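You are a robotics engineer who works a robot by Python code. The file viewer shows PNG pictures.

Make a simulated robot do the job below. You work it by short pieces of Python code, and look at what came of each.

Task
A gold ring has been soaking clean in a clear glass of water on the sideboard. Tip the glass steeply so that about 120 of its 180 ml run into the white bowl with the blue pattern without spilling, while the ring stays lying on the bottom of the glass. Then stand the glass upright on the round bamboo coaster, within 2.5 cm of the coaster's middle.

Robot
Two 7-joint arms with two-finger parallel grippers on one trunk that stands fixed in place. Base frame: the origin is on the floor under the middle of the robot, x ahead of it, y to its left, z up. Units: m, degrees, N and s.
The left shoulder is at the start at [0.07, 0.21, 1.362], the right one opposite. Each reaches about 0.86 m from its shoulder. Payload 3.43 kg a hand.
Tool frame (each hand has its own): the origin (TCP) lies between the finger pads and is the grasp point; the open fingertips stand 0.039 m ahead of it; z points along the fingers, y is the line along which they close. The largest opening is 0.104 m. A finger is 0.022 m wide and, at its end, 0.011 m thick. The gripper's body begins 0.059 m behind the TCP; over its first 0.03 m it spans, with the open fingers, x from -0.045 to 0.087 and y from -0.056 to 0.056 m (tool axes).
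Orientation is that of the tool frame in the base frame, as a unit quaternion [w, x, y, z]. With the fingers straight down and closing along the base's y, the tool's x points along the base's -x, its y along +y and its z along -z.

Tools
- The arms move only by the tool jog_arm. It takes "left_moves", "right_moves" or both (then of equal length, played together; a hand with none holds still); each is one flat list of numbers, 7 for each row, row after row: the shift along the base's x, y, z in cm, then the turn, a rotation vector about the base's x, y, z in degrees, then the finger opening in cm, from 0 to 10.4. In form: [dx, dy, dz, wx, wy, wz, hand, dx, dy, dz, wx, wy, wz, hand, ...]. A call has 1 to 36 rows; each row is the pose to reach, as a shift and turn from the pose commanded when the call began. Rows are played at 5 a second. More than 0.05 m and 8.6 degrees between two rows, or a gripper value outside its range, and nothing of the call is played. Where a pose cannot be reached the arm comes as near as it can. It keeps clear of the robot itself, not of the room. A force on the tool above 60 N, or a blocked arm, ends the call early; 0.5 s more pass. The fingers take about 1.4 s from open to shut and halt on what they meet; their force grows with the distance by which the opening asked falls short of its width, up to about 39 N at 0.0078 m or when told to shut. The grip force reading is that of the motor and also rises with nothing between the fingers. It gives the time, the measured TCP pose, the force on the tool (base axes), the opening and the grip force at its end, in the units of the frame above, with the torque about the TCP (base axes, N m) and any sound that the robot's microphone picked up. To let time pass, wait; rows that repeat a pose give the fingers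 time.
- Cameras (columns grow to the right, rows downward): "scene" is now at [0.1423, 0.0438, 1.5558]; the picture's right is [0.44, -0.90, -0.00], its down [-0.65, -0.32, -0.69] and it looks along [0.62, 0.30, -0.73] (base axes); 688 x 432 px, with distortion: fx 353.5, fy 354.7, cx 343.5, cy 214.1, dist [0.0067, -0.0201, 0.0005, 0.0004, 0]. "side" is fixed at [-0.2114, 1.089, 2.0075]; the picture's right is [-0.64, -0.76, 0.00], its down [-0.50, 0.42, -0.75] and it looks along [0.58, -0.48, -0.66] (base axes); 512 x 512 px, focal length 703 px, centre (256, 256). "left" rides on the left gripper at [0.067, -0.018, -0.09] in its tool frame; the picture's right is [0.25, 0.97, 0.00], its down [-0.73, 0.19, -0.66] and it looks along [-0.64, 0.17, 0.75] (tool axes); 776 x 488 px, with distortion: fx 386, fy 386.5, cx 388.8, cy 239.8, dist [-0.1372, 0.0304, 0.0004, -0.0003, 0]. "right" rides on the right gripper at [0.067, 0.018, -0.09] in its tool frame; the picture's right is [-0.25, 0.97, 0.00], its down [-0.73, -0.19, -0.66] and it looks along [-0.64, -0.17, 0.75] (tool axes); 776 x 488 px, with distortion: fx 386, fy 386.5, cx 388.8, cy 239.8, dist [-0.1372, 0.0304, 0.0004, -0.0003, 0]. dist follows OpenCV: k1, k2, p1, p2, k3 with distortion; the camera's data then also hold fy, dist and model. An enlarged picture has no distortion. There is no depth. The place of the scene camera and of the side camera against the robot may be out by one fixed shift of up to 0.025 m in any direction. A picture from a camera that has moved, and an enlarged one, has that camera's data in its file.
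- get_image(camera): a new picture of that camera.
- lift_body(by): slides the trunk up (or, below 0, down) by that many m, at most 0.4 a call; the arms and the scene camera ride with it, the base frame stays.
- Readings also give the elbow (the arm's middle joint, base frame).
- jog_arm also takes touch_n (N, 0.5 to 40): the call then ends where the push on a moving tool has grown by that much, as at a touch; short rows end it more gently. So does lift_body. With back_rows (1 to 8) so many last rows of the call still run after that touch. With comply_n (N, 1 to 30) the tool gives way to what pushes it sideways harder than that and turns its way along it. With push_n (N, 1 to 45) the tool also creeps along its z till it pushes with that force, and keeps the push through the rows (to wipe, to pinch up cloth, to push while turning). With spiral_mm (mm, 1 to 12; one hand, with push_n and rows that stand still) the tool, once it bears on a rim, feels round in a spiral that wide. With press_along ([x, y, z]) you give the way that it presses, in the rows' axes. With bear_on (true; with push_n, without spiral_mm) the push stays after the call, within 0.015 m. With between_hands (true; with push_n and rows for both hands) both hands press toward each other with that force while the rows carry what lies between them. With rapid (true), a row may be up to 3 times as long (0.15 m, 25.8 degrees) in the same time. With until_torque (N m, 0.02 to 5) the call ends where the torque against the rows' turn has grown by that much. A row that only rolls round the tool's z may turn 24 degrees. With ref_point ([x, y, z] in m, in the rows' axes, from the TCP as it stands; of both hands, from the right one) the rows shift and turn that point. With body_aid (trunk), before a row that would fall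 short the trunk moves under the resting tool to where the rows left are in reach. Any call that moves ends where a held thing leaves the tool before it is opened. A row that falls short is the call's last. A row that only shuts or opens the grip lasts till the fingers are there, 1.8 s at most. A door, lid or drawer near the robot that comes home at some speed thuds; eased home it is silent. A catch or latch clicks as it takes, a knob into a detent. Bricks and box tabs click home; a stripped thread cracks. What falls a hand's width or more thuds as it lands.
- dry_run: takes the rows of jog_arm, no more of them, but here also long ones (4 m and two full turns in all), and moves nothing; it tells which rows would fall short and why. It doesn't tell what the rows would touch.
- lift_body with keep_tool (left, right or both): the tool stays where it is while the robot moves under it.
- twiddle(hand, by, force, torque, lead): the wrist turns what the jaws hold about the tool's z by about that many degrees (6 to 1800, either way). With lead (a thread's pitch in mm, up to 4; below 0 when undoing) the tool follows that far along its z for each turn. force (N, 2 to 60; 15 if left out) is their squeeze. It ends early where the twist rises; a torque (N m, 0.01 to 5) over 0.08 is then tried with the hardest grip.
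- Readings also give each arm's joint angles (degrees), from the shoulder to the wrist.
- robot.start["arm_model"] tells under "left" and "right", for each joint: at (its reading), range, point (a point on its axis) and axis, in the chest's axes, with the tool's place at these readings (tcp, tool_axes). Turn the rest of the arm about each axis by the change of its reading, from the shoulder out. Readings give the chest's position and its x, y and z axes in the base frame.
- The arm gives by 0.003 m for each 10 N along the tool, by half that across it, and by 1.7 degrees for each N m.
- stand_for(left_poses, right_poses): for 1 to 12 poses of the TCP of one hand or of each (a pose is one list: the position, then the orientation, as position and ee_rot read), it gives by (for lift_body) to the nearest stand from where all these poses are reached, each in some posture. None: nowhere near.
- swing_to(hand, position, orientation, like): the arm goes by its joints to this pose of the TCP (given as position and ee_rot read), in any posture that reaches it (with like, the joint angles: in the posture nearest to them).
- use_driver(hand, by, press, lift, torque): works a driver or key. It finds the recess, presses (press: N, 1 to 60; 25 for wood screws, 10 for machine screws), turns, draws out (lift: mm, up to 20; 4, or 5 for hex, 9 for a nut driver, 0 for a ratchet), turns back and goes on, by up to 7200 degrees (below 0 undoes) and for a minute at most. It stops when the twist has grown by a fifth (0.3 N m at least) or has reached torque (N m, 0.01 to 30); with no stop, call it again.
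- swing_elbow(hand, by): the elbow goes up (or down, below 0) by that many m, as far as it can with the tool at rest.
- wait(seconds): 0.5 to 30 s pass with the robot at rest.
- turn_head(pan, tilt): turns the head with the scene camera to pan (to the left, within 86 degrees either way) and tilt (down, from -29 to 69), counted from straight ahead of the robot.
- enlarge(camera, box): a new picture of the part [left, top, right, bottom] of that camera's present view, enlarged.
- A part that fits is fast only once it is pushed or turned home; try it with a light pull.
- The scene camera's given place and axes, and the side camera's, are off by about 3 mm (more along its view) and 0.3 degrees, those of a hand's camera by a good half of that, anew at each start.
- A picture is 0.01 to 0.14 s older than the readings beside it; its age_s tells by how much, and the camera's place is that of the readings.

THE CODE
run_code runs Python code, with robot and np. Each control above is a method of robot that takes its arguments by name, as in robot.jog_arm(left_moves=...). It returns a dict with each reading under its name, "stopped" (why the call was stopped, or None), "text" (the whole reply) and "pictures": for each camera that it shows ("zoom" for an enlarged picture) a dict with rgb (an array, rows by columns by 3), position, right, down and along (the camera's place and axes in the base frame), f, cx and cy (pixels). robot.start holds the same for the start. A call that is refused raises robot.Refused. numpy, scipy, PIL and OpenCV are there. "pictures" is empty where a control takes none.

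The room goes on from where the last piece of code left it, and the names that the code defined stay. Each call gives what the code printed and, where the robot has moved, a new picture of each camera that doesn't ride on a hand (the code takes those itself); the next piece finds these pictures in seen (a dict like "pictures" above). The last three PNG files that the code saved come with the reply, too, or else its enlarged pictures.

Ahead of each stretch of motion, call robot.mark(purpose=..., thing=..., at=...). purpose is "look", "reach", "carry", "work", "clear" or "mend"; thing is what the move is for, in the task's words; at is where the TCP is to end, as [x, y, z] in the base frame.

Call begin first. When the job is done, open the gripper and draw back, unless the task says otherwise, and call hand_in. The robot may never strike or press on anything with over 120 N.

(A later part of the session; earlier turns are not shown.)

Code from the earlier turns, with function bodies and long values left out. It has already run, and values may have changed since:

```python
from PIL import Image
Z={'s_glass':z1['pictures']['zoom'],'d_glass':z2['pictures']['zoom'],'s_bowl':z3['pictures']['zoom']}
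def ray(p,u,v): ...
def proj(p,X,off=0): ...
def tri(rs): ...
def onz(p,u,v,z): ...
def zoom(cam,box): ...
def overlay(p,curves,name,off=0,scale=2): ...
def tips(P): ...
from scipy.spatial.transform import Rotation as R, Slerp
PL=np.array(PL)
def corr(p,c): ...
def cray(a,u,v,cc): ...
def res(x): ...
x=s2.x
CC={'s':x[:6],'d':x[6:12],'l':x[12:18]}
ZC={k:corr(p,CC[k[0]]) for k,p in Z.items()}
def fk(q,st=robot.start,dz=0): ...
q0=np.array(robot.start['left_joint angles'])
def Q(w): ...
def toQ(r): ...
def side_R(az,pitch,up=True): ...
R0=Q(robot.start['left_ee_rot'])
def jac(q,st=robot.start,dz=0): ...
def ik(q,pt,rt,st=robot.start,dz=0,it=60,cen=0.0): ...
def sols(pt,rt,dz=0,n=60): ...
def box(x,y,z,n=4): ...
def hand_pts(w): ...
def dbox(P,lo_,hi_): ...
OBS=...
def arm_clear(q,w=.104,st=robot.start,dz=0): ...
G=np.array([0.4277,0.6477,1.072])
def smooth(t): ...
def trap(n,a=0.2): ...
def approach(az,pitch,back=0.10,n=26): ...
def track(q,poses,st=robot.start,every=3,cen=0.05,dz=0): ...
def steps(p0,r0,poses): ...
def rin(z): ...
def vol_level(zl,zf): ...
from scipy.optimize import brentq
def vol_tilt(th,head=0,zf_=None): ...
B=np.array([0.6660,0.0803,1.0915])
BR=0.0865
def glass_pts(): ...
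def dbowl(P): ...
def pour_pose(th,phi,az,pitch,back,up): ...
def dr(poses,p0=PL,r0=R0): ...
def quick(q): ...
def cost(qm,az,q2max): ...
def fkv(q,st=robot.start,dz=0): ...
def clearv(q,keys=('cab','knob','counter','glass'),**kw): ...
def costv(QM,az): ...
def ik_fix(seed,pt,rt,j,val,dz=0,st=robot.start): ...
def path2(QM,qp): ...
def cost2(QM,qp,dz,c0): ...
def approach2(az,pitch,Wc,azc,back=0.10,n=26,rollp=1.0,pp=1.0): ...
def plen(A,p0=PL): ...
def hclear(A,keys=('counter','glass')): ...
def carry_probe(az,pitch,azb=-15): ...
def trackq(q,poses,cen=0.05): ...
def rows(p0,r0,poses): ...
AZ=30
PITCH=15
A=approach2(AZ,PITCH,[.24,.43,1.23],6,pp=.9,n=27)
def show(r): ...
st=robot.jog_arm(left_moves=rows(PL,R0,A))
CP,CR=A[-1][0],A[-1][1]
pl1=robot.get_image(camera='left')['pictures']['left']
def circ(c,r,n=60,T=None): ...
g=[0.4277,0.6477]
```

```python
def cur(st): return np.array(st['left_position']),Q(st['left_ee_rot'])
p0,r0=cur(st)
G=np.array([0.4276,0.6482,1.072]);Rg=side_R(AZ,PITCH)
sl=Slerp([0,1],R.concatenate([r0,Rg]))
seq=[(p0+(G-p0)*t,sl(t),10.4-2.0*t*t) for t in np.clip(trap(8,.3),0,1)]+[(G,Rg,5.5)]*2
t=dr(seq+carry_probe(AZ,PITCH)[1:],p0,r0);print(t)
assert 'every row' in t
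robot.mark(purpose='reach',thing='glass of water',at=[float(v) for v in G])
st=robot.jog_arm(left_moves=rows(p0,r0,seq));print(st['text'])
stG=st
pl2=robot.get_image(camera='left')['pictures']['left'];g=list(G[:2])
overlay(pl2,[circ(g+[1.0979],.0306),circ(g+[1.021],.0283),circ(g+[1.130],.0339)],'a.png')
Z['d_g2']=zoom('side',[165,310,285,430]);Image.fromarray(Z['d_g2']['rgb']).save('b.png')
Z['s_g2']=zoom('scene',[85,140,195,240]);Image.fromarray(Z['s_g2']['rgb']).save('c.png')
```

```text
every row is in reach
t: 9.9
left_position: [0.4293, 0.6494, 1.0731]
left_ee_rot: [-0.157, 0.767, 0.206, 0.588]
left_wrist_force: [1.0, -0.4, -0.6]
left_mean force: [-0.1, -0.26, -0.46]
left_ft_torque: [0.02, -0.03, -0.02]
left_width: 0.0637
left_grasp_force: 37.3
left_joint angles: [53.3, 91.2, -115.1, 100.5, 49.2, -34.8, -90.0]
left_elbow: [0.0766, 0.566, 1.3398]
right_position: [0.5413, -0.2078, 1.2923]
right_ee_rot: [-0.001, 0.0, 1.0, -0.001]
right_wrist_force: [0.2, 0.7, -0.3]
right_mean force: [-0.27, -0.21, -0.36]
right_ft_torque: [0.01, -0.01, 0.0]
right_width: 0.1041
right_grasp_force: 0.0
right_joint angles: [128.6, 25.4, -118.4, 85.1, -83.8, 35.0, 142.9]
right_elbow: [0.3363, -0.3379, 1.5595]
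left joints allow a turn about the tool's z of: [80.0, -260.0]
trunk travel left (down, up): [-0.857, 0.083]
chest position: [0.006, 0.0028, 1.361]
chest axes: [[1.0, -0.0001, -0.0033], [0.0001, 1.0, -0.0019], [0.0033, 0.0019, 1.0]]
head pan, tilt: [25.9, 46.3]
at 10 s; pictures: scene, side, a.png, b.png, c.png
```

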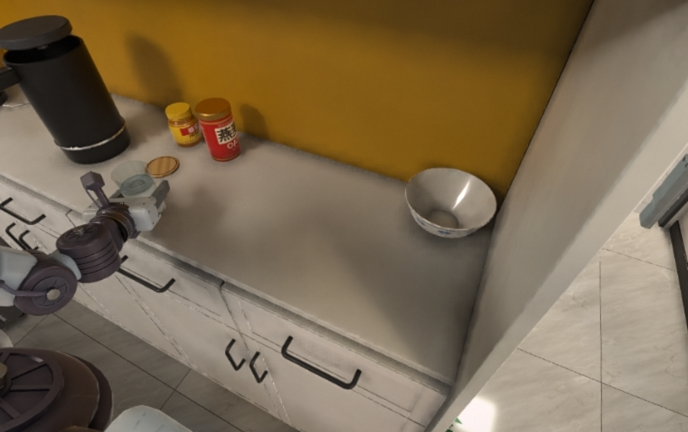

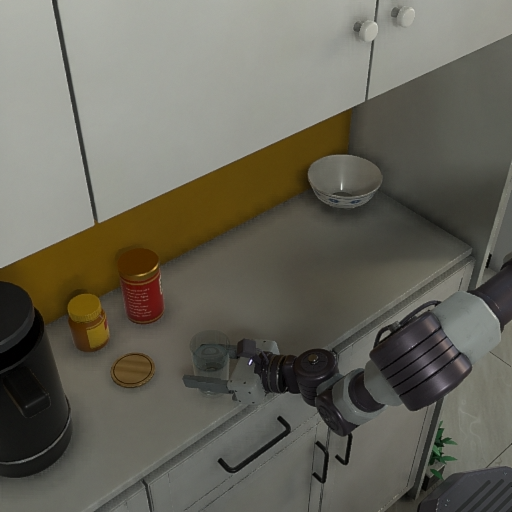

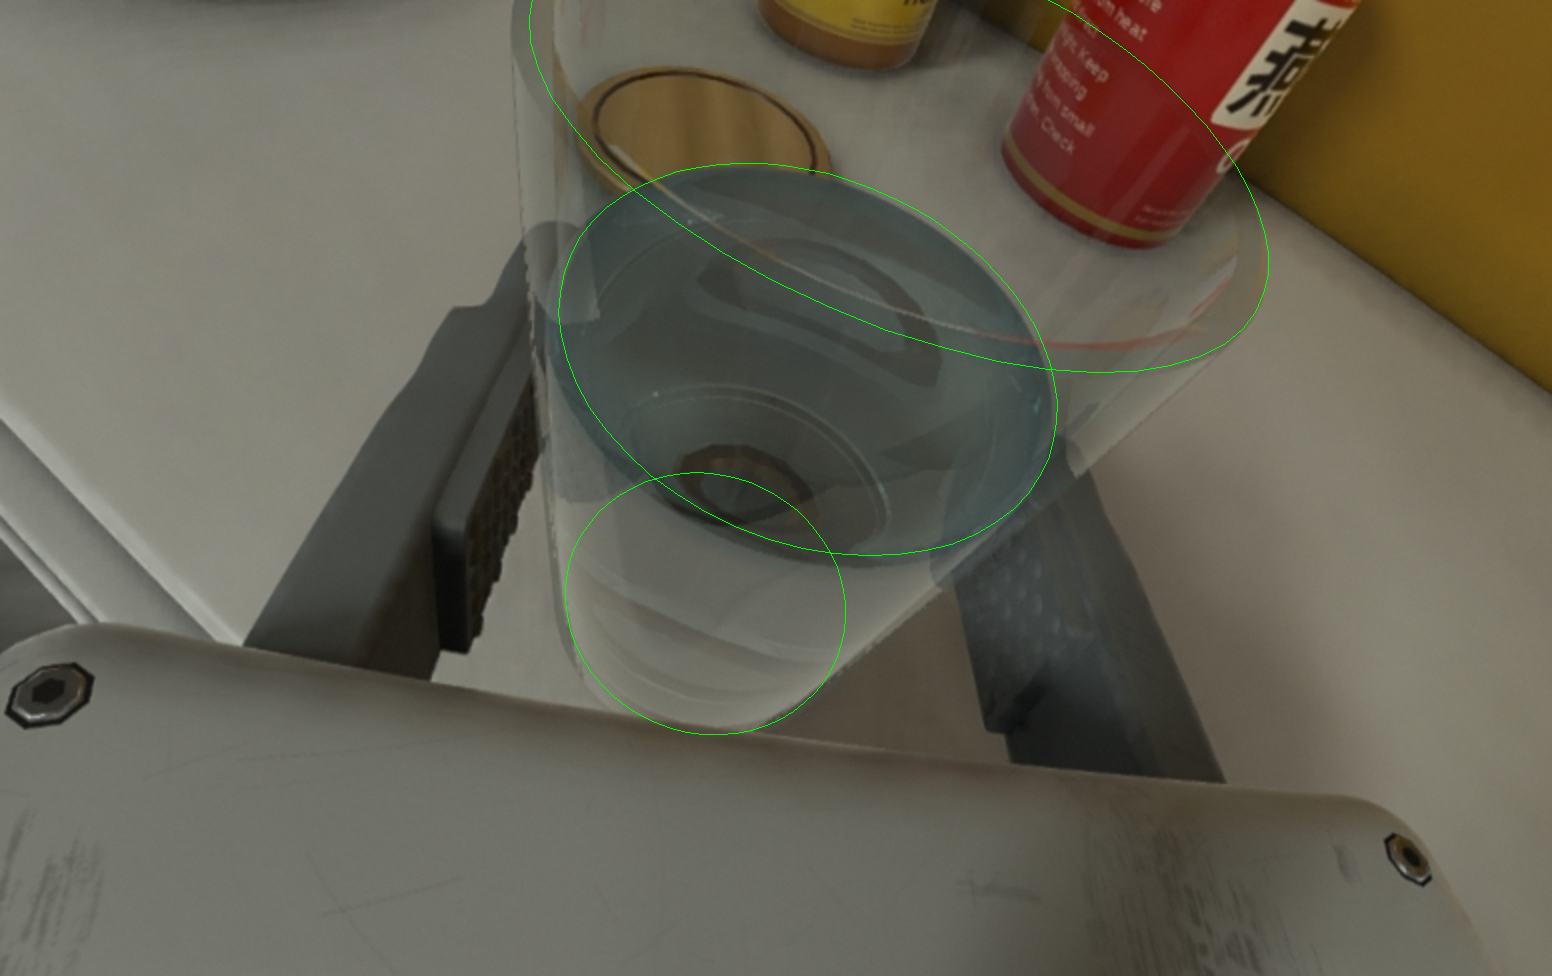

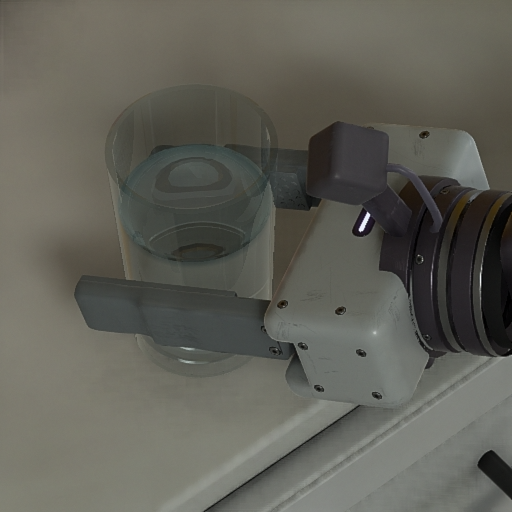

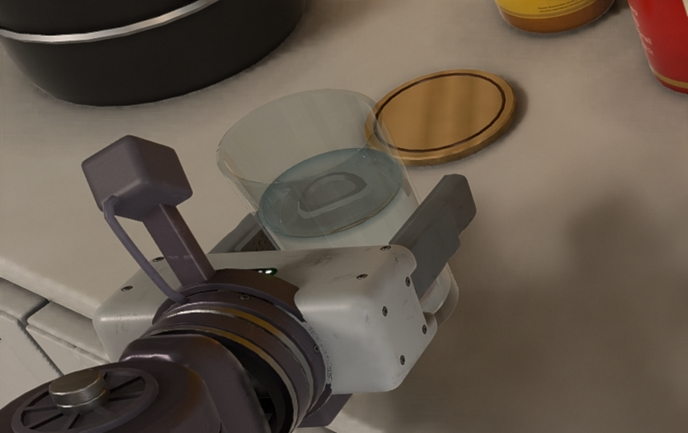

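```python
pG,rG=cur(stG)
base0=np.array([0.4273,0.6487,1.020]);HG=0.111;RB=0.029;RT=0.0345;TH=0.0023
GP=glass_pts()
def hand_pts(w):
    P=[]
    for sg in(1,-1):
        P.append(box((-.011,.011),(sg*w/2,sg*(w/2+.012)),(.015,.039),5))
        P.append(box((-.012,.012),(sg*w/2,sg*(w/2+.018)),(-.055,.015),9))
    P.append(box((-.027,.027),(-.056,.056),(-.10,-.059),9))
    P.append(box((-.045,.04),(-.025,.025),(-.16,-.075),6))
    P.append(box((.045,.095),(-.04,.01),(-.125,-.075),5))
    P.append(box((-.045,.045),(-.045,.045),(-.245,-.16),5))
    return np.concatenate(P)
HPG=hand_pts(.0637)
def up_pose(base,az):
    Y=R.from_rotvec([0,0,az-AZ],degrees=True);return np.array(base)+Y.apply(pG-base0),Y*rG
def pour_pose(th,phi,az,back,up):
    d=np.array([np.cos(np.radians(phi)),np.sin(np.radians(phi)),0]);ax=np.cross([0,0,1],d)
    T=R.from_rotvec(ax*th,degrees=True);Y=R.from_rotvec([0,0,az-AZ],degrees=True)
    lip=B-back*d+[0,0,up]
    base=lip-T.apply(d*RT+[0,0,HG])
    return base+(T*Y).apply(pG-base0),T*Y*rG,T.apply(GP)+base
qG=np.array(stG['left_joint angles'])
for phi,az in [(-90,0),(-90,-15),(-95,-15),(-85,-15)]:
    print('==',phi,az);seq=[]
    for th,back in [(0,.075),(25,.05),(45,.033),(52,.032),(60,.03),(67,.03),(74,.03)]:
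        for up in np.arange(.15,.02,-.003):
            p,r,gp=pour_pose(th,phi,az,back,up);H=r.apply(HPG)+p
            if min(dbowl(gp),dbowl(H))<.014:break
        seq.append((p,r,5.5))
        print('  ',th,back,round(up,3),p.round(3),'glass',round(dbowl(gp),3),'hand',round(dbowl(H),3),'xmax',max(gp[:,0].max(),H[:,0].max()).round(3),'ymin',H[:,1].min().round(3))
    sl=Slerp([0,1],R.concatenate([rG,seq[0][1]]))
    car=[(pG+(seq[0][0]-pG)*np.array([t,t,t**.5]),sl(t),5.5) for t in np.linspace(0,1,25)[1:]]
    OB=OBS.pop('glass',None)
    q=track(qG,car,stG,every=8);track(q,seq,stG,every=2)
    print(dr(car+seq,pG,rG))
```

```text
== -90 0
   0 0.075 0.123 [0.668 0.189 1.157] glass 0.012 hand 0.044 xmax 0.709 ymin 0.133
   25 0.05 0.096 [0.668 0.186 1.149] glass 0.013 hand 0.021 xmax 0.709 ymin 0.1
   45 0.033 0.075 [0.668 0.178 1.15 ] glass 0.02 hand 0.012 xmax 0.709 ymin 0.071
   52 0.032 0.069 [0.668 0.179 1.152] glass 0.025 hand 0.013 xmax 0.709 ymin 0.067
   60 0.03 0.063 [0.668 0.177 1.155] glass 0.03 hand 0.013 xmax 0.709 ymin 0.062
   67 0.03 0.054 [0.668 0.177 1.154] glass 0.031 hand 0.012 xmax 0.709 ymin 0.059
   74 0.03 0.045 [0.668 0.175 1.153] glass 0.031 hand 0.011 xmax 0.709 ymin 0.053
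0 [0.439 0.63  1.09 ] [  54.   93. -111.  105.   46.  -36.  -93.] 0.0 el [0.08 0.57 1.34] counter 0.046
8 [0.519 0.477 1.124] [  48.   82.  -93.  119.   44.  -49. -111.] 0.0 el [0.13 0.56 1.31] counter 0.08
16 [0.598 0.324 1.143] [  51.   62.  -82.  119.   36.  -59. -121.] 0.0 el [0.22 0.51 1.24] counter 0.098
23 [0.668 0.189 1.157] [  57.   44.  -78.  109.   20.  -61. -116.] 0.0 el [0.31 0.43 1.22] back 0.041
0 [0.668 0.189 1.157] [  57.   44.  -78.  109.   20.  -61. -116.] 0.0 el [0.31 0.44 1.22] back 0.041
2 [0.668 0.178 1.15 ] [  81.   31. -124.  102.   60.  -79. -162.] 0.0 el [0.38 0.37 1.29] back 0.041
4 [0.668 0.177 1.155] [  91.   25. -140.  102.   57.  -86. -159.] 0.0 el [0.4  0.34 1.34] back 0.041
6 [0.668 0.175 1.153] [  95.   20. -147.  101.   43.  -91. -153.] 0.0 el [0.41 0.32 1.37] back 0.041
every row is in reach
== -90 -15
   0 0.075 0.123 [0.668 0.189 1.157] glass 0.012 hand 0.046 xmax 0.718 ymin 0.136
   25 0.05 0.096 [0.668 0.185 1.149] glass 0.013 hand 0.022 xmax 0.718 ymin 0.13
   45 0.033 0.078 [0.668 0.178 1.152] glass 0.022 hand 0.012 xmax 0.718 ymin 0.101
   52 0.032 0.075 [0.668 0.179 1.157] glass 0.03 hand 0.013 xmax 0.718 ymin 0.09
   60 0.03 0.066 [0.668 0.177 1.158] glass 0.033 hand 0.013 xmax 0.718 ymin 0.077
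   67 0.03 0.057 [0.668 0.177 1.157] glass 0.034 hand 0.013 xmax 0.718 ymin 0.068
   74 0.03 0.048 [0.668 0.175 1.156] glass 0.034 hand 0.013 xmax 0.718 ymin 0.06
0 [0.439 0.63  1.09 ] [  53.   93. -111.  105.   46.  -35.  -93.] 0.0 el [0.07 0.57 1.35] counter 0.046
8 [0.519 0.477 1.124] [  49.   85.  -93.  118.   38.  -41. -106.] 0.0 el [0.12 0.56 1.32] counter 0.08
16 [0.598 0.323 1.143] [  52.   69.  -81.  118.   20.  -45. -109.] 0.0 el [0.2  0.53 1.27] counter 0.099
23 [0.668 0.189 1.157] [  59.   51.  -76.  107.    3.  -41. -106.] 0.0 el [0.29 0.47 1.24] back 0.033
0 [0.668 0.189 1.157] [  59.   51.  -76.  107.    3.  -41. -106.] 0.0 el [0.29 0.47 1.24] back 0.033
2 [0.668 0.178 1.152] [  70.   44.  -85.  108.  -10.  -65. -131.] 0.0 el [0.33 0.43 1.27] back 0.033
4 [0.668 0.177 1.158] [  74.   41.  -89.  108.  -17.  -73. -135.] 0.0 el [0.35 0.42 1.28] back 0.033
6 [0.668 0.175 1.156] [  78.   37.  -95.  106.  -25.  -79. -137.] 0.0 el [0.37 0.4  1.3 ] back 0.033
every row is in reach
== -95 -15
   0 0.075 0.123 [0.677 0.188 1.157] glass 0.012 hand 0.045 xmax 0.728 ymin 0.136
   25 0.05 0.096 [0.677 0.185 1.149] glass 0.013 hand 0.021 xmax 0.727 ymin 0.131
   45 0.033 0.078 [0.676 0.178 1.152] glass 0.022 hand 0.012 xmax 0.726 ymin 0.102
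   52 0.032 0.072 [0.677 0.178 1.154] glass 0.028 hand 0.012 xmax 0.726 ymin 0.093
   60 0.03 0.063 [0.676 0.177 1.155] glass 0.03 hand 0.011 xmax 0.725 ymin 0.081
   67 0.03 0.057 [0.676 0.176 1.157] glass 0.034 hand 0.013 xmax 0.725 ymin 0.073
   74 0.03 0.048 [0.676 0.175 1.156] glass 0.034 hand 0.013 xmax 0.724 ymin 0.066
0 [0.44 0.63 1.09] [  53.   93. -111.  105.   46.  -35.  -93.] 0.0 el [0.07 0.57 1.35] counter 0.046
8 [0.522 0.477 1.124] [  49.   85.  -93.  118.   37.  -41. -106.] 0.0 el [0.12 0.56 1.32] counter 0.08
16 [0.605 0.323 1.143] [  53.   68.  -81.  117.   19.  -44. -108.] 0.0 el [0.2  0.53 1.27] counter 0.099
23 [0.677 0.188 1.157] [  60.   50.  -76.  105.    3.  -40. -105.] 0.0 el [0.29 0.46 1.24] back 0.023
0 [0.677 0.188 1.157] [  60.   50.  -76.  105.    2.  -40. -105.] 0.0 el [0.29 0.46 1.24] back 0.023
2 [0.676 0.178 1.152] [  69.   44.  -90.  107.    7.  -62. -143.] 0.0 el [0.33 0.43 1.26] back 0.025
4 [0.676 0.177 1.155] [  77.   41. -102.  106.   13.  -69. -154.] 0.0 el [0.35 0.42 1.29] back 0.026
6 [0.676 0.175 1.156] [  86.   36. -117.  105.   16.  -75. -159.] 0.0 el [0.37 0.4  1.32] back 0.026
every row is in reach
== -85 -15
   0 0.075 0.123 [0.658 0.188 1.157] glass 0.012 hand 0.047 xmax 0.709 ymin 0.136
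   25 0.05 0.096 [0.659 0.185 1.149] glass 0.013 hand 0.022 xmax 0.709 ymin 0.13
   45 0.033 0.078 [0.659 0.178 1.152] glass 0.022 hand 0.013 xmax 0.711 ymin 0.099
   52 0.032 0.075 [0.659 0.178 1.157] glass 0.03 hand 0.011 xmax 0.711 ymin 0.087
   60 0.03 0.069 [0.659 0.177 1.16 ] glass 0.036 hand 0.013 xmax 0.711 ymin 0.073
   67 0.03 0.06 [0.659 0.176 1.16 ] glass 0.037 hand 0.014 xmax 0.711 ymin 0.064
   74 0.03 0.051 [0.66  0.175 1.159] glass 0.037 hand 0.013 xmax 0.712 ymin 0.054
0 [0.439 0.63  1.09 ] [  53.   93. -111.  105.   46.  -35.  -93.] 0.0 el [0.07 0.57 1.35] counter 0.046
8 [0.515 0.477 1.124] [  48.   85.  -93.  119.   39.  -41. -107.] 0.0 el [0.12 0.56 1.32] counter 0.08
16 [0.592 0.323 1.143] [  51.   69.  -81.  119.   21.  -45. -110.] 0.0 el [0.2  0.53 1.27] counter 0.099
23 [0.658 0.188 1.157] [  58.   51.  -76.  110.    4.  -42. -106.] 0.0 el [0.28 0.47 1.24] back 0.042
0 [0.658 0.188 1.157] [  58.   51.  -76.  110.    4.  -42. -106.] 0.0 el [0.28 0.47 1.24] back 0.042
2 [0.659 0.178 1.152] [  70.   42.  -78.  109.  -31.  -67. -116.] 0.0 el [0.34 0.43 1.27] back 0.041
4 [0.659 0.177 1.16 ] [  69.   36.  -71.  107.  -56.  -75. -112.] 0.0 el [0.36 0.4  1.26] back 0.04
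6 [0.66  0.175 1.159] [  64.   29.  -62.  103.  -73.  -85. -116.] 0.0 el [0.37 0.36 1.23] back 0.04
every row is in reach
at 10 s; pictures: scene, side
```

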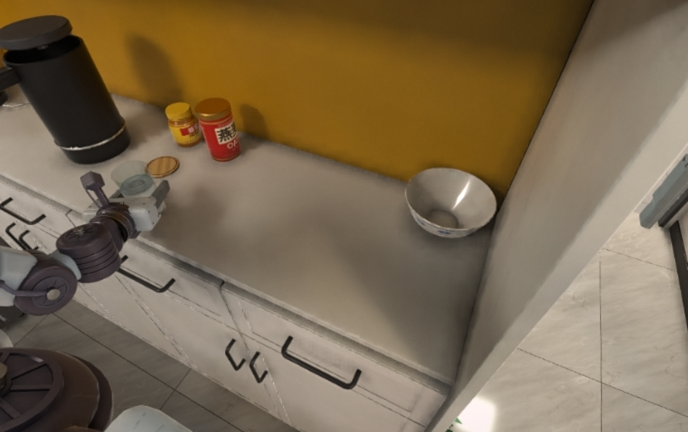

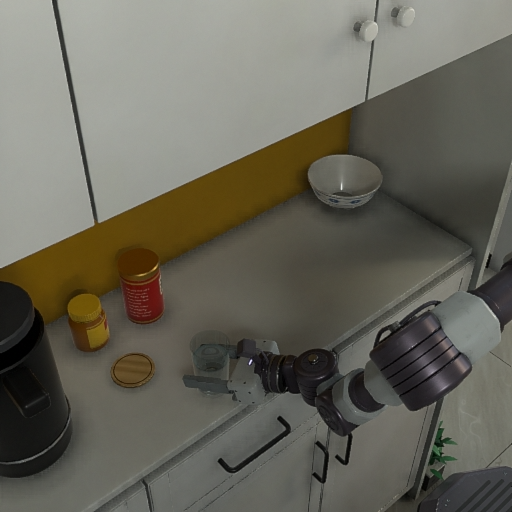

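```python
PHI=-90;AZB=-15
pB,rB,_=pour_pose(0,PHI,AZB,0.092,0.128)
n=31;sl=Slerp([0,1],R.concatenate([rG,rB]))
sh=np.concatenate([[0,0],np.clip(trap(n-2,.3),0,1)]);tz=np.arange(1,n+1)/n
car=[]
for i in range(n):
    zz=0.5*smooth(min(1,(i+1)/8))+0.5*smooth(min(1,(i+1)/22))
    car.append((pG+(pB-pG)*np.array([sh[i],sh[i],zz]),sl(sh[i]),5.5))
t=dr(car,pG,rG);print(t,steps(pG,rG,car),pB)
assert 'every row' in t
robot.mark(purpose='carry',thing='glass of water',at=[float(v) for v in pB])
st=robot.jog_arm(left_moves=rows(pG,rG,car));print(st['text'])
def glass_now(st):
    p,r=cur(st);T=r*rG.inv();return p+T.apply(base0-pG),T
def gl_curves(st):
    b,T=glass_now(st);return [circ(b,RB,T=T),circ(b+T.apply([0,0,HG]),RT,T=T)]
def tilt(st): return np.degrees(np.arccos(glass_now(st)[1].apply([0,0,1])[2]))
print('tilt',tilt(st))
pl3=robot.get_image(camera='left')['pictures']['left']
overlay(pl3,gl_curves(st)+[circ(B,BR)],'a.png')
zd=zoom('side',[250,100,400,250]);overlay(corr(zd,CC['d']),gl_curves(st)+[circ(B,BR)],'b.png')
zs=zoom('scene',[320,90,520,250]);overlay(corr(zs,CC['s']),gl_curves(st)+[circ(B,BR)],'c.png')
```

```text
every row is in reach (np.float64(0.02499115797096325), np.float64(2.2167487684729137)) [0.66790919 0.20588076 1.1616    ]
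t: 16.7
left_position: [0.6678, 0.2043, 1.1606]
left_ee_rot: [0.079, 0.786, -0.103, 0.604]
left_wrist_force: [0.5, 0.6, -3.1]
left_ft_torque: [0.0, 0.0, 0.04]
left_width: 0.0637
left_grasp_force: 37.8
left_joint angles: [76.3, 53.5, -101.3, 108.2, 11.9, -39.9, -97.1]
left_elbow: [0.2966, 0.4768, 1.2993]
right_position: [0.5424, -0.2096, 1.2934]
right_ee_rot: [-0.001, 0.0, 1.0, -0.001]
right_wrist_force: [-0.2, -0.1, -0.1]
right_ft_torque: [-0.02, -0.03, 0.0]
right_width: 0.1041
right_grasp_force: 0.1
right_joint angles: [128.7, 25.6, -118.1, 85.8, -83.8, 34.8, 143.4]
right_elbow: [0.3388, -0.3392, 1.5603]
left joints allow a turn about the tool's z of: [90.0, -340.0]
trunk travel left (down, up): [-0.857, 0.083]
chest position: [0.0047, 0.0013, 1.3614]
chest axes: [[1.0, 0.0, -0.0046], [0.0, 1.0, -0.0008], [0.0046, 0.0008, 1.0]]
head pan, tilt: [25.9, 46.3]
tilt 0.17869858173615777
at 17 s; pictures: scene, side, a.png, b.png, c.png
```

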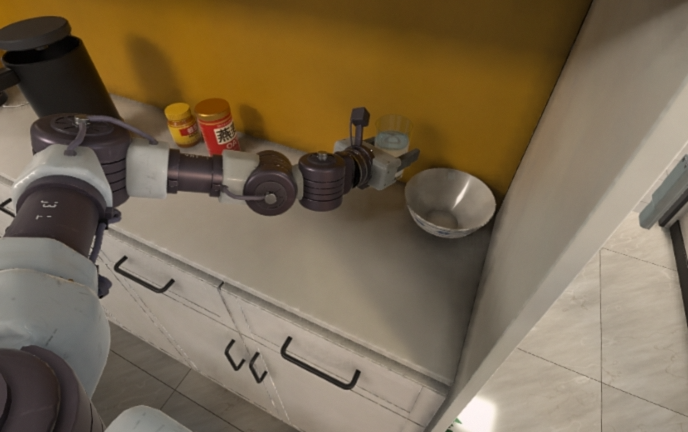

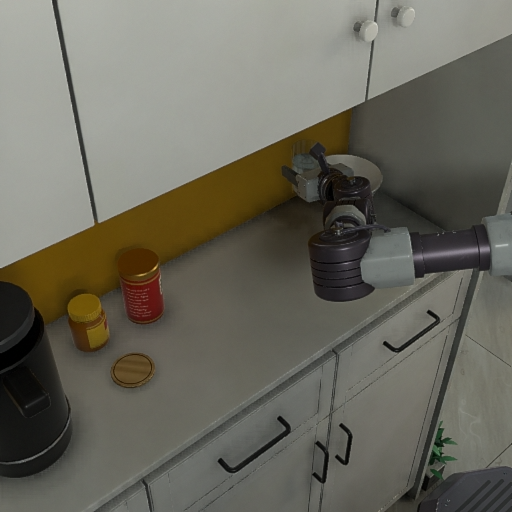

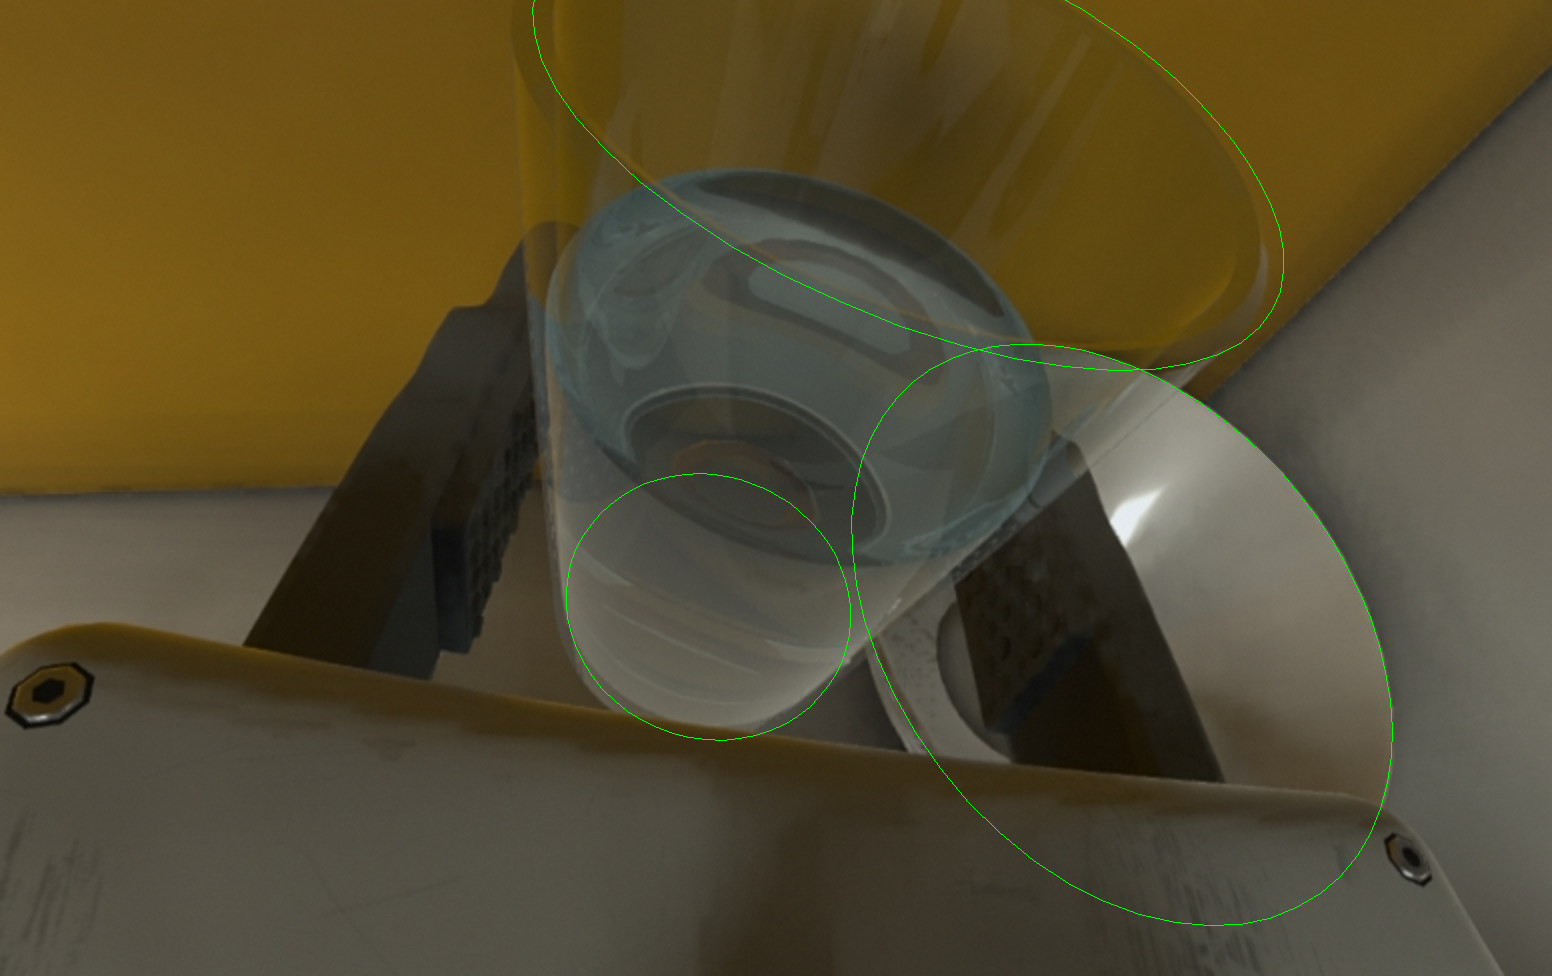

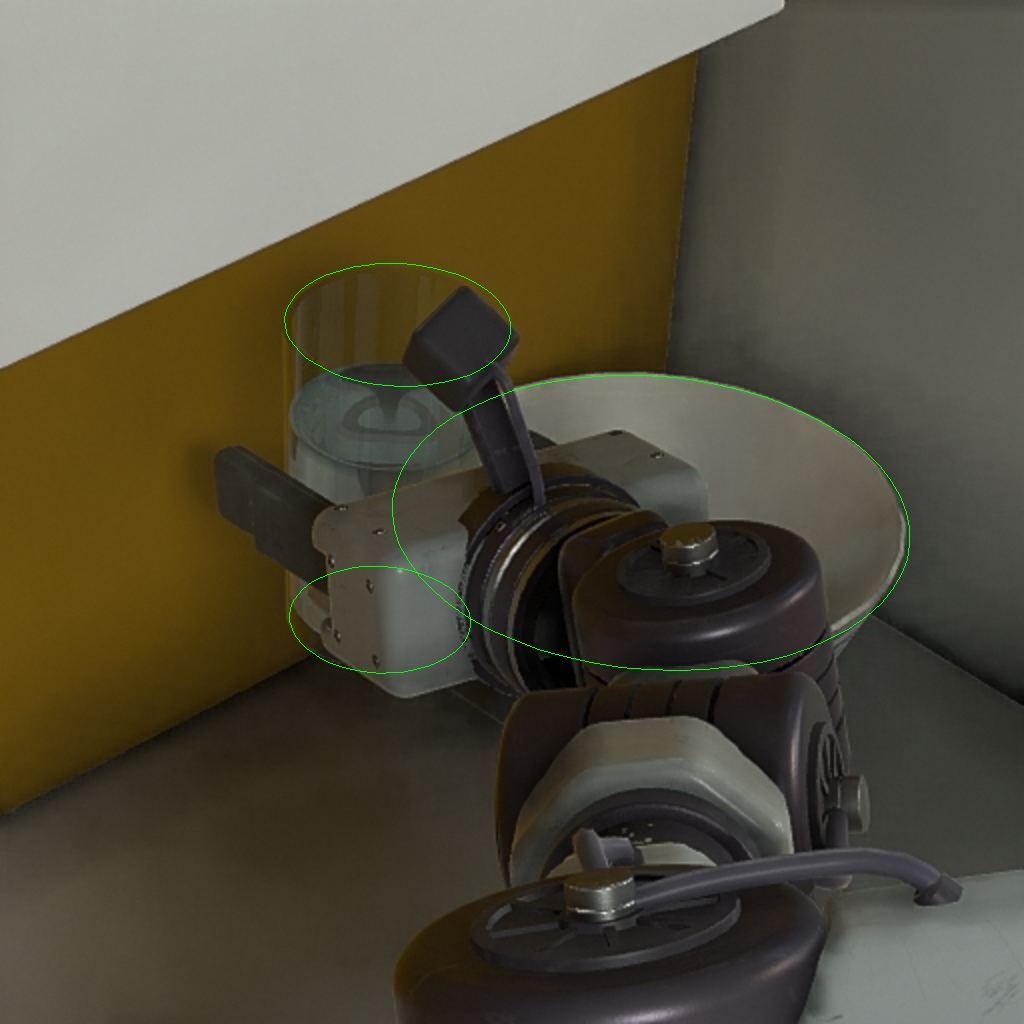

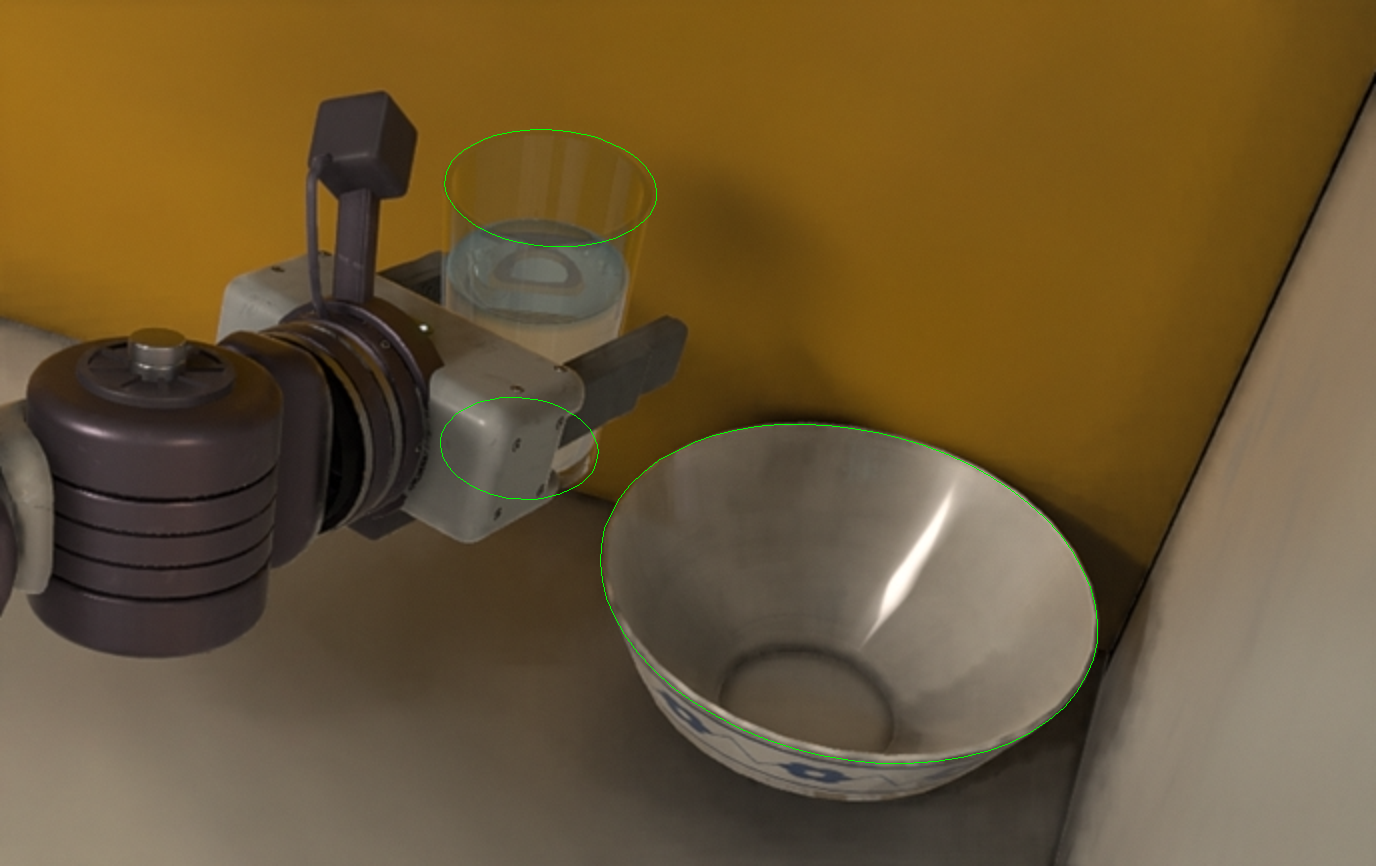

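```python
from scipy.interpolate import PchipInterpolator as PC
zf=brentq(lambda f:vol_level(0.0783,f)-180,-0.01,0.03);print(zf,rin(.0783),[(th,round(vol_tilt(th),1)) for th in (44,46,48,69,70,71,72,73)])
kn=[0,25,44,52,60,67,76]
fb=PC(kn,[.092,.050,.029,.027,.025,.023,.022]);fu=PC(kn,[.128,.103,.081,.073,.065,.057,.046])
def pp_(th): return pour_pose(th,PHI,AZB,float(fb(th)),float(fu(th)))
dth=[1.5,3.5,5,5.5,5.5,5.5,5,4.5,3.7,3,2.4,2,1.8,1.6,1.5,1.4,1.4,1.3,1.3,1.2,1.2,1.1,1.1,1.1,1.1,1.1,1.1,1.1,1.0,.8,.5,.2]
ths=np.cumsum(dth);print(len(ths),ths[-1])
seq=[pp_(t)[:2]+(5.5,) for t in ths]
cl=[(dbowl(pp_(t)[2]),dbowl(pp_(t)[1].apply(HPG)+pp_(t)[0])) for t in ths];print(np.min(cl,0))
seq+=[seq[-1]]*4
p0,r0=cur(st)
t=dr(seq,p0,r0);print(t,steps(p0,r0,seq))
track(np.array(st['left_joint angles']),seq,st,every=9)
assert 'every row' in t and np.min(cl)>0.0105 and abs(ths[-1]-71)<.2
robot.mark(purpose='work',thing='glass of water',at=[float(v) for v in seq[-1][0]])
st=robot.jog_arm(left_moves=rows(p0,r0,seq));print(st['text']);print('tilt',tilt(st))
pl4=robot.get_image(camera='left')['pictures']['left']
overlay(pl4,[],'a.png')
zs=zoom('scene',[350,110,520,250]);overlay(corr(zs,CC['s']),gl_curves(st),'c.png')
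```

```text
0.009682561048185288 0.03057972972972973 [(44, np.float64(186.8)), (46, np.float64(180.5)), (48, np.float64(173.8)), (69, np.float64(69.2)), (70, np.float64(63.8)), (71, np.float64(58.5)), (72, np.float64(53.4)), (73, np.float64(48.4))]
32 69.99999999999999
[0.01450493 0.01031394]
every row is in reach (np.float64(0.004682266605211678), np.float64(5.5))
0 [0.668 0.204 1.161] [  76.   53. -100.  107.    9.  -40.  -97.] 0.0 el [0.3  0.48 1.3 ] back 0.033
9 [0.668 0.174 1.154] [  80.   43.  -98.  108.  -12.  -64. -118.] 0.0 el [0.35 0.43 1.31] back 0.033
18 [0.668 0.173 1.156] [  83.   39.  -99.  107.  -24.  -70. -119.] 0.0 el [0.36 0.41 1.32] back 0.033
27 [0.668 0.17  1.157] [  84.   35.  -99.  106.  -37.  -75. -116.] 0.0 el [0.38 0.39 1.32] back 0.033
35 [0.668 0.169 1.157] [  85.   34. -100.  105.  -42.  -76. -112.] 0.0 el [0.38 0.38 1.33] back 0.033
Traceback (most recent call last):
  File "code28", line 15, in <module>
    assert 'every row' in t and np.min(cl)>0.0105 and abs(ths[-1]-71)<.2
           ^^^^^^^^^^^^^^^^^^^^^^^^^^^^^^^^^^^^^^^^^^^^^^^^^^^^^^^^^^^^^
AssertionError
at 17 s; pictures: scene, side
```

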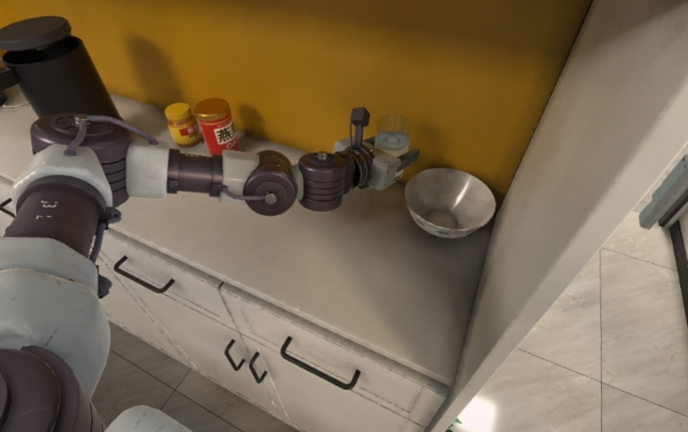

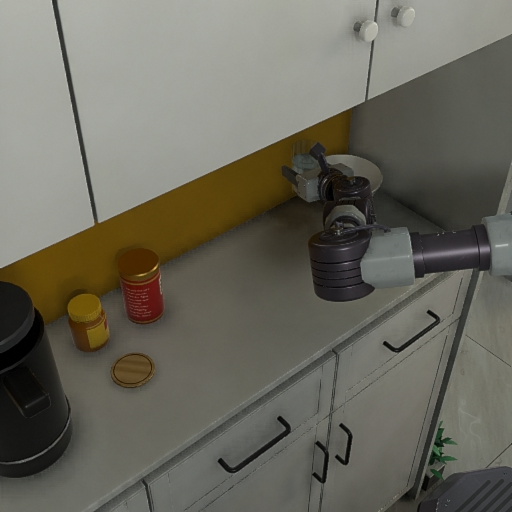

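```python
fu=PC(kn,[.128,.104,.083,.075,.067,.059,.048])
ths=np.cumsum(dth)*71/70
seq=[pp_(t)[:2]+(5.5,) for t in ths]
cl=[(dbowl(pp_(t)[2]),dbowl(pp_(t)[1].apply(HPG)+pp_(t)[0])) for t in ths];print(np.min(cl,0))
seq+=[seq[-1]]*4
p0,r0=cur(st)
t=dr(seq,p0,r0);print(t,steps(p0,r0,seq))
assert 'every row' in t and np.min(cl)>0.0105
robot.mark(purpose='work',thing='glass of water',at=[float(v) for v in seq[-1][0]])
st=robot.jog_arm(left_moves=rows(p0,r0,seq));print(st['text']);print('tilt',tilt(st))
pl4=robot.get_image(camera='left')['pictures']['left']
zs=zoom('scene',[350,110,520,250])
overlay(pl4,[],'a.png');overlay(corr(zs,CC['s']),gl_curves(st),'c.png')
```

```text
[0.01481448 0.01231438]
every row is in reach (np.float64(0.004683121607762018), np.float64(5.578571428571434))
t: 24.0
left_position: [0.6681, 0.169, 1.1575]
left_ee_rot: [-0.388, 0.687, -0.437, 0.431]
left_wrist_force: [0.0, -0.2, -3.3]
left_mean force: [0.12, 0.38, -2.76]
left_ft_torque: [-0.04, 0.0, -0.01]
left_width: 0.0637
left_grasp_force: 37.9
left_joint angles: [82.4, 35.0, -96.2, 106.8, -41.1, -76.9, -117.1]
left_elbow: [0.3736, 0.3897, 1.3174]
right_position: [0.5425, -0.2086, 1.2924]
right_ee_rot: [-0.001, 0.0, 1.0, -0.001]
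right_wrist_force: [-0.4, 0.7, -0.2]
right_mean force: [0.25, 0.26, 0.41]
right_ft_torque: [0.0, 0.0, 0.01]
right_width: 0.1041
right_grasp_force: 0.0
right_joint angles: [128.8, 25.6, -118.1, 85.8, -83.8, 34.8, 143.4]
right_elbow: [0.3388, -0.3392, 1.5603]
left joints allow a turn about the tool's z of: [120.0, -360.0]
trunk travel left (down, up): [-0.857, 0.083]
chest position: [0.0068, 0.0006, 1.3622]
chest axes: [[1.0, 0.0, -0.0048], [0.0, 1.0, -0.0001], [0.0048, 0.0001, 1.0]]
head pan, tilt: [25.9, 46.3]
tilt 70.8360138741166
at 24 s; pictures: scene, side, a.png, c.png
```

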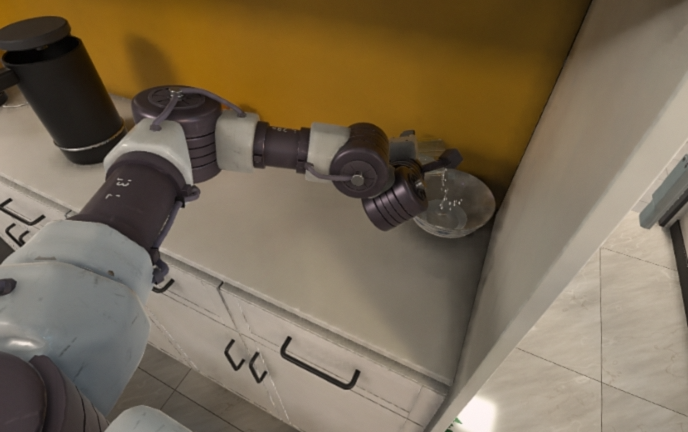

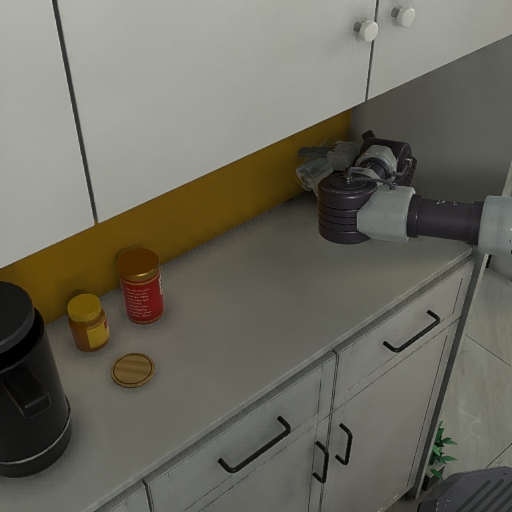

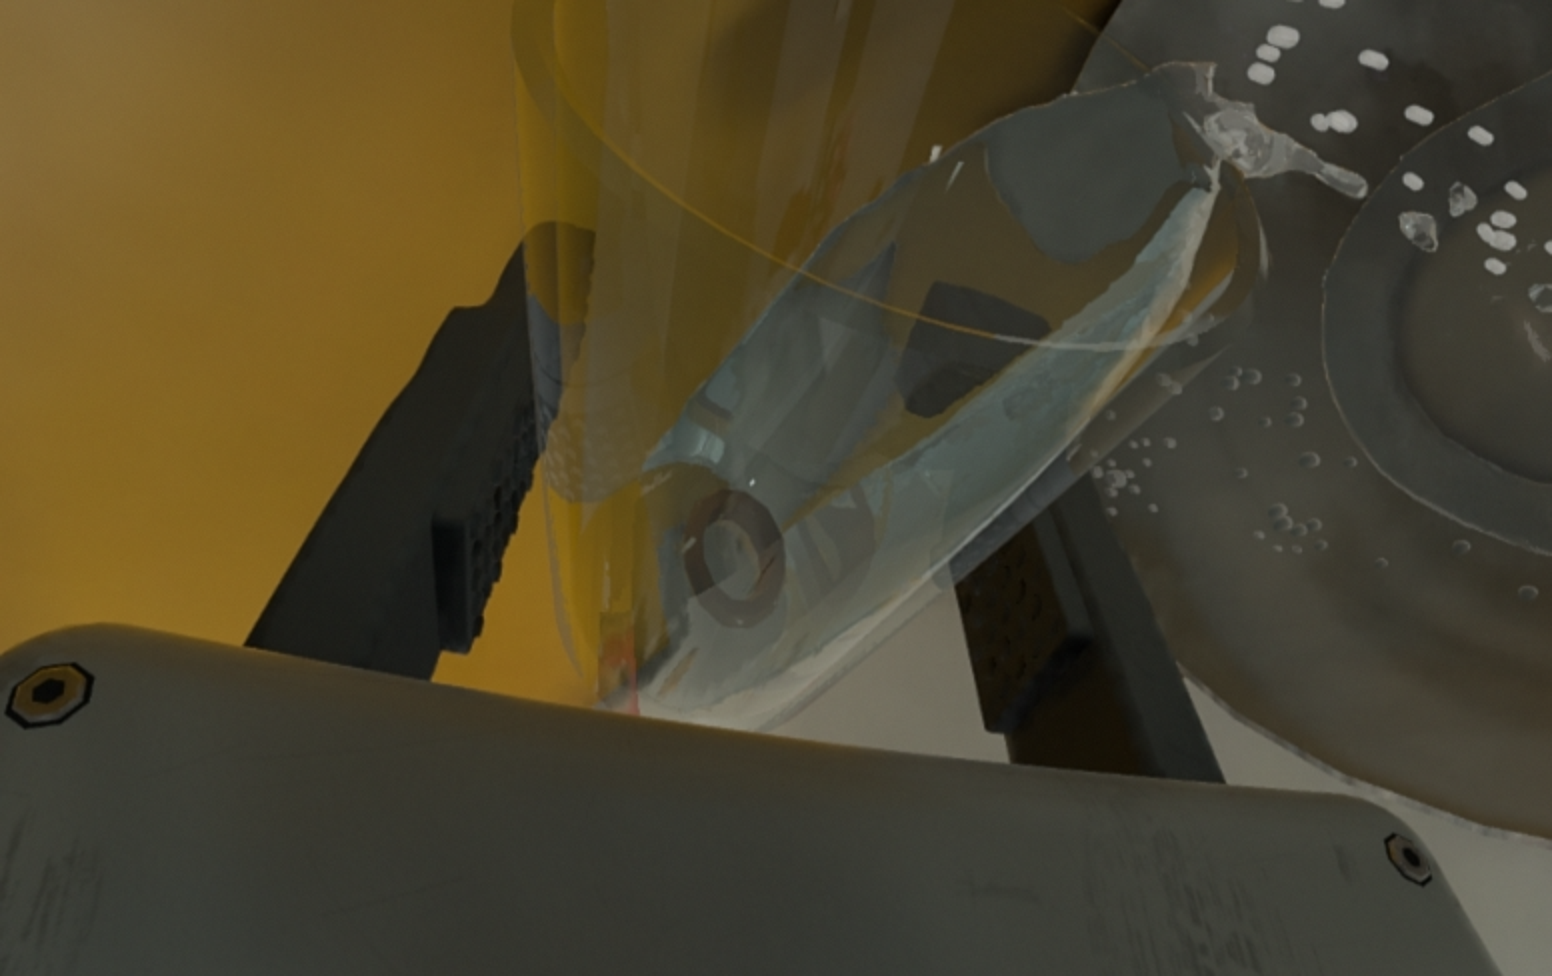

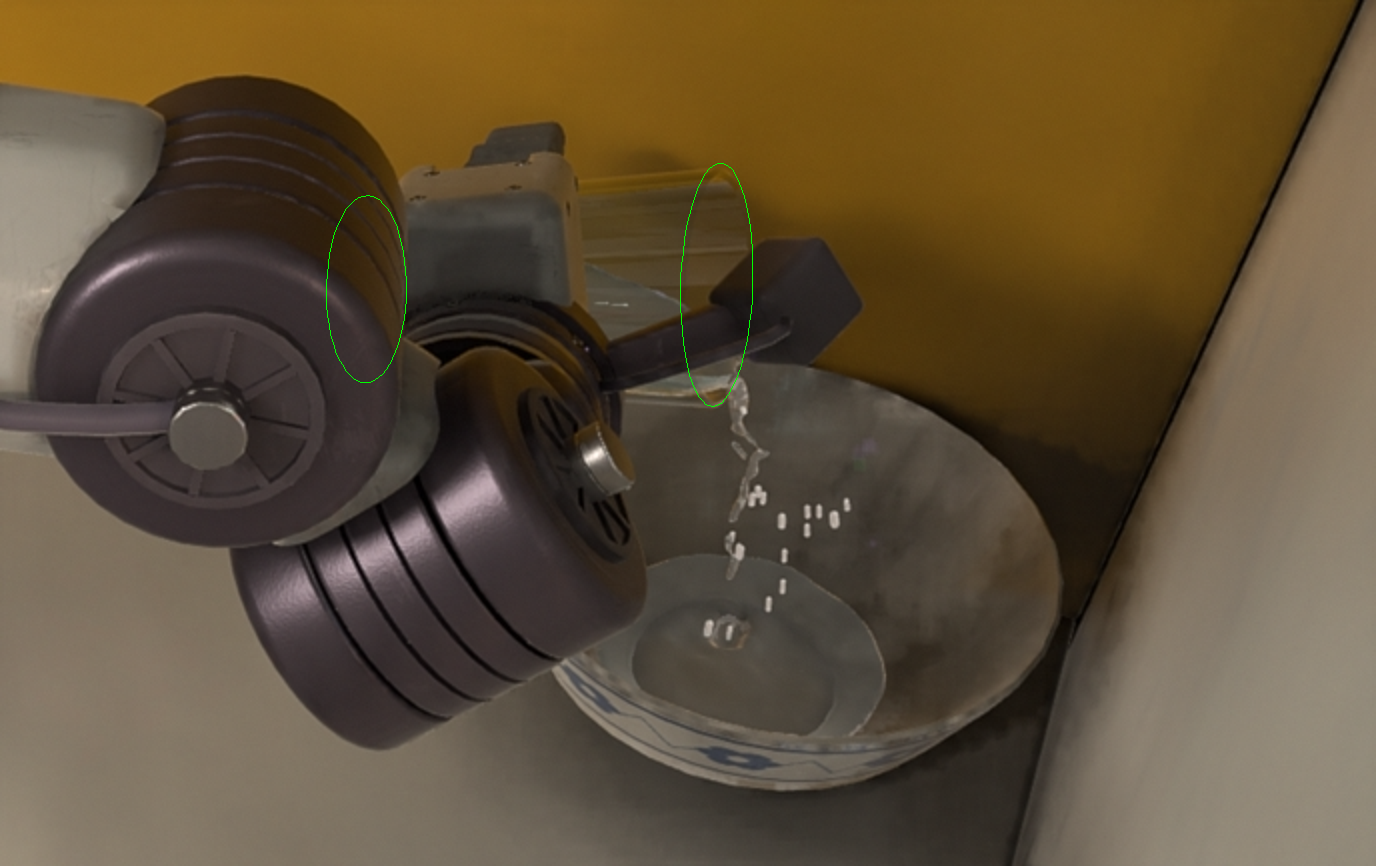

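```python
r=robot.get_image(camera='left');print(r['text'][:200]);pl5=r['pictures']['left']
zs2=zoom('scene',[390,150,510,250])
zd=zoom('side',[285,125,370,210])
def surf(st,head):
    b,T=glass_now(st);M=T.as_matrix();a=np.linspace(0,2*np.pi,361)
    rim=b+T.apply(np.stack([rin(HG)*np.cos(a),rin(HG)*np.sin(a),HG+0*a],1));zl=rim[:,2].min()+head
    bot=b+T.apply(np.stack([rin(zf)*np.cos(a),rin(zf)*np.sin(a),zf+0*a],1))
    t=(zl-bot[:,2])/(rim[:,2]-bot[:,2]);P=bot+(rim-bot)*t[:,None]
    k=np.argmax(rim[:,2]);P=np.roll(P,-k,0);t=np.roll(t,-k)
    P=P[(t>=0)&(t<=1)];return np.concatenate([P,P[:1]])
overlay(pl5,[surf(st,0),(surf(st,.003),'red'),(surf(st,.006),'cyan')],'a.png')
overlay(corr(zs2,CC['s']),[],'b.png')
overlay(corr(zd,CC['d']),[surf(st,0),(surf(st,.003),'red'),(surf(st,.006),'cyan')],'c.png')
```

```text
taken
at 27 s; pictures: a.png, b.png, c.png
```

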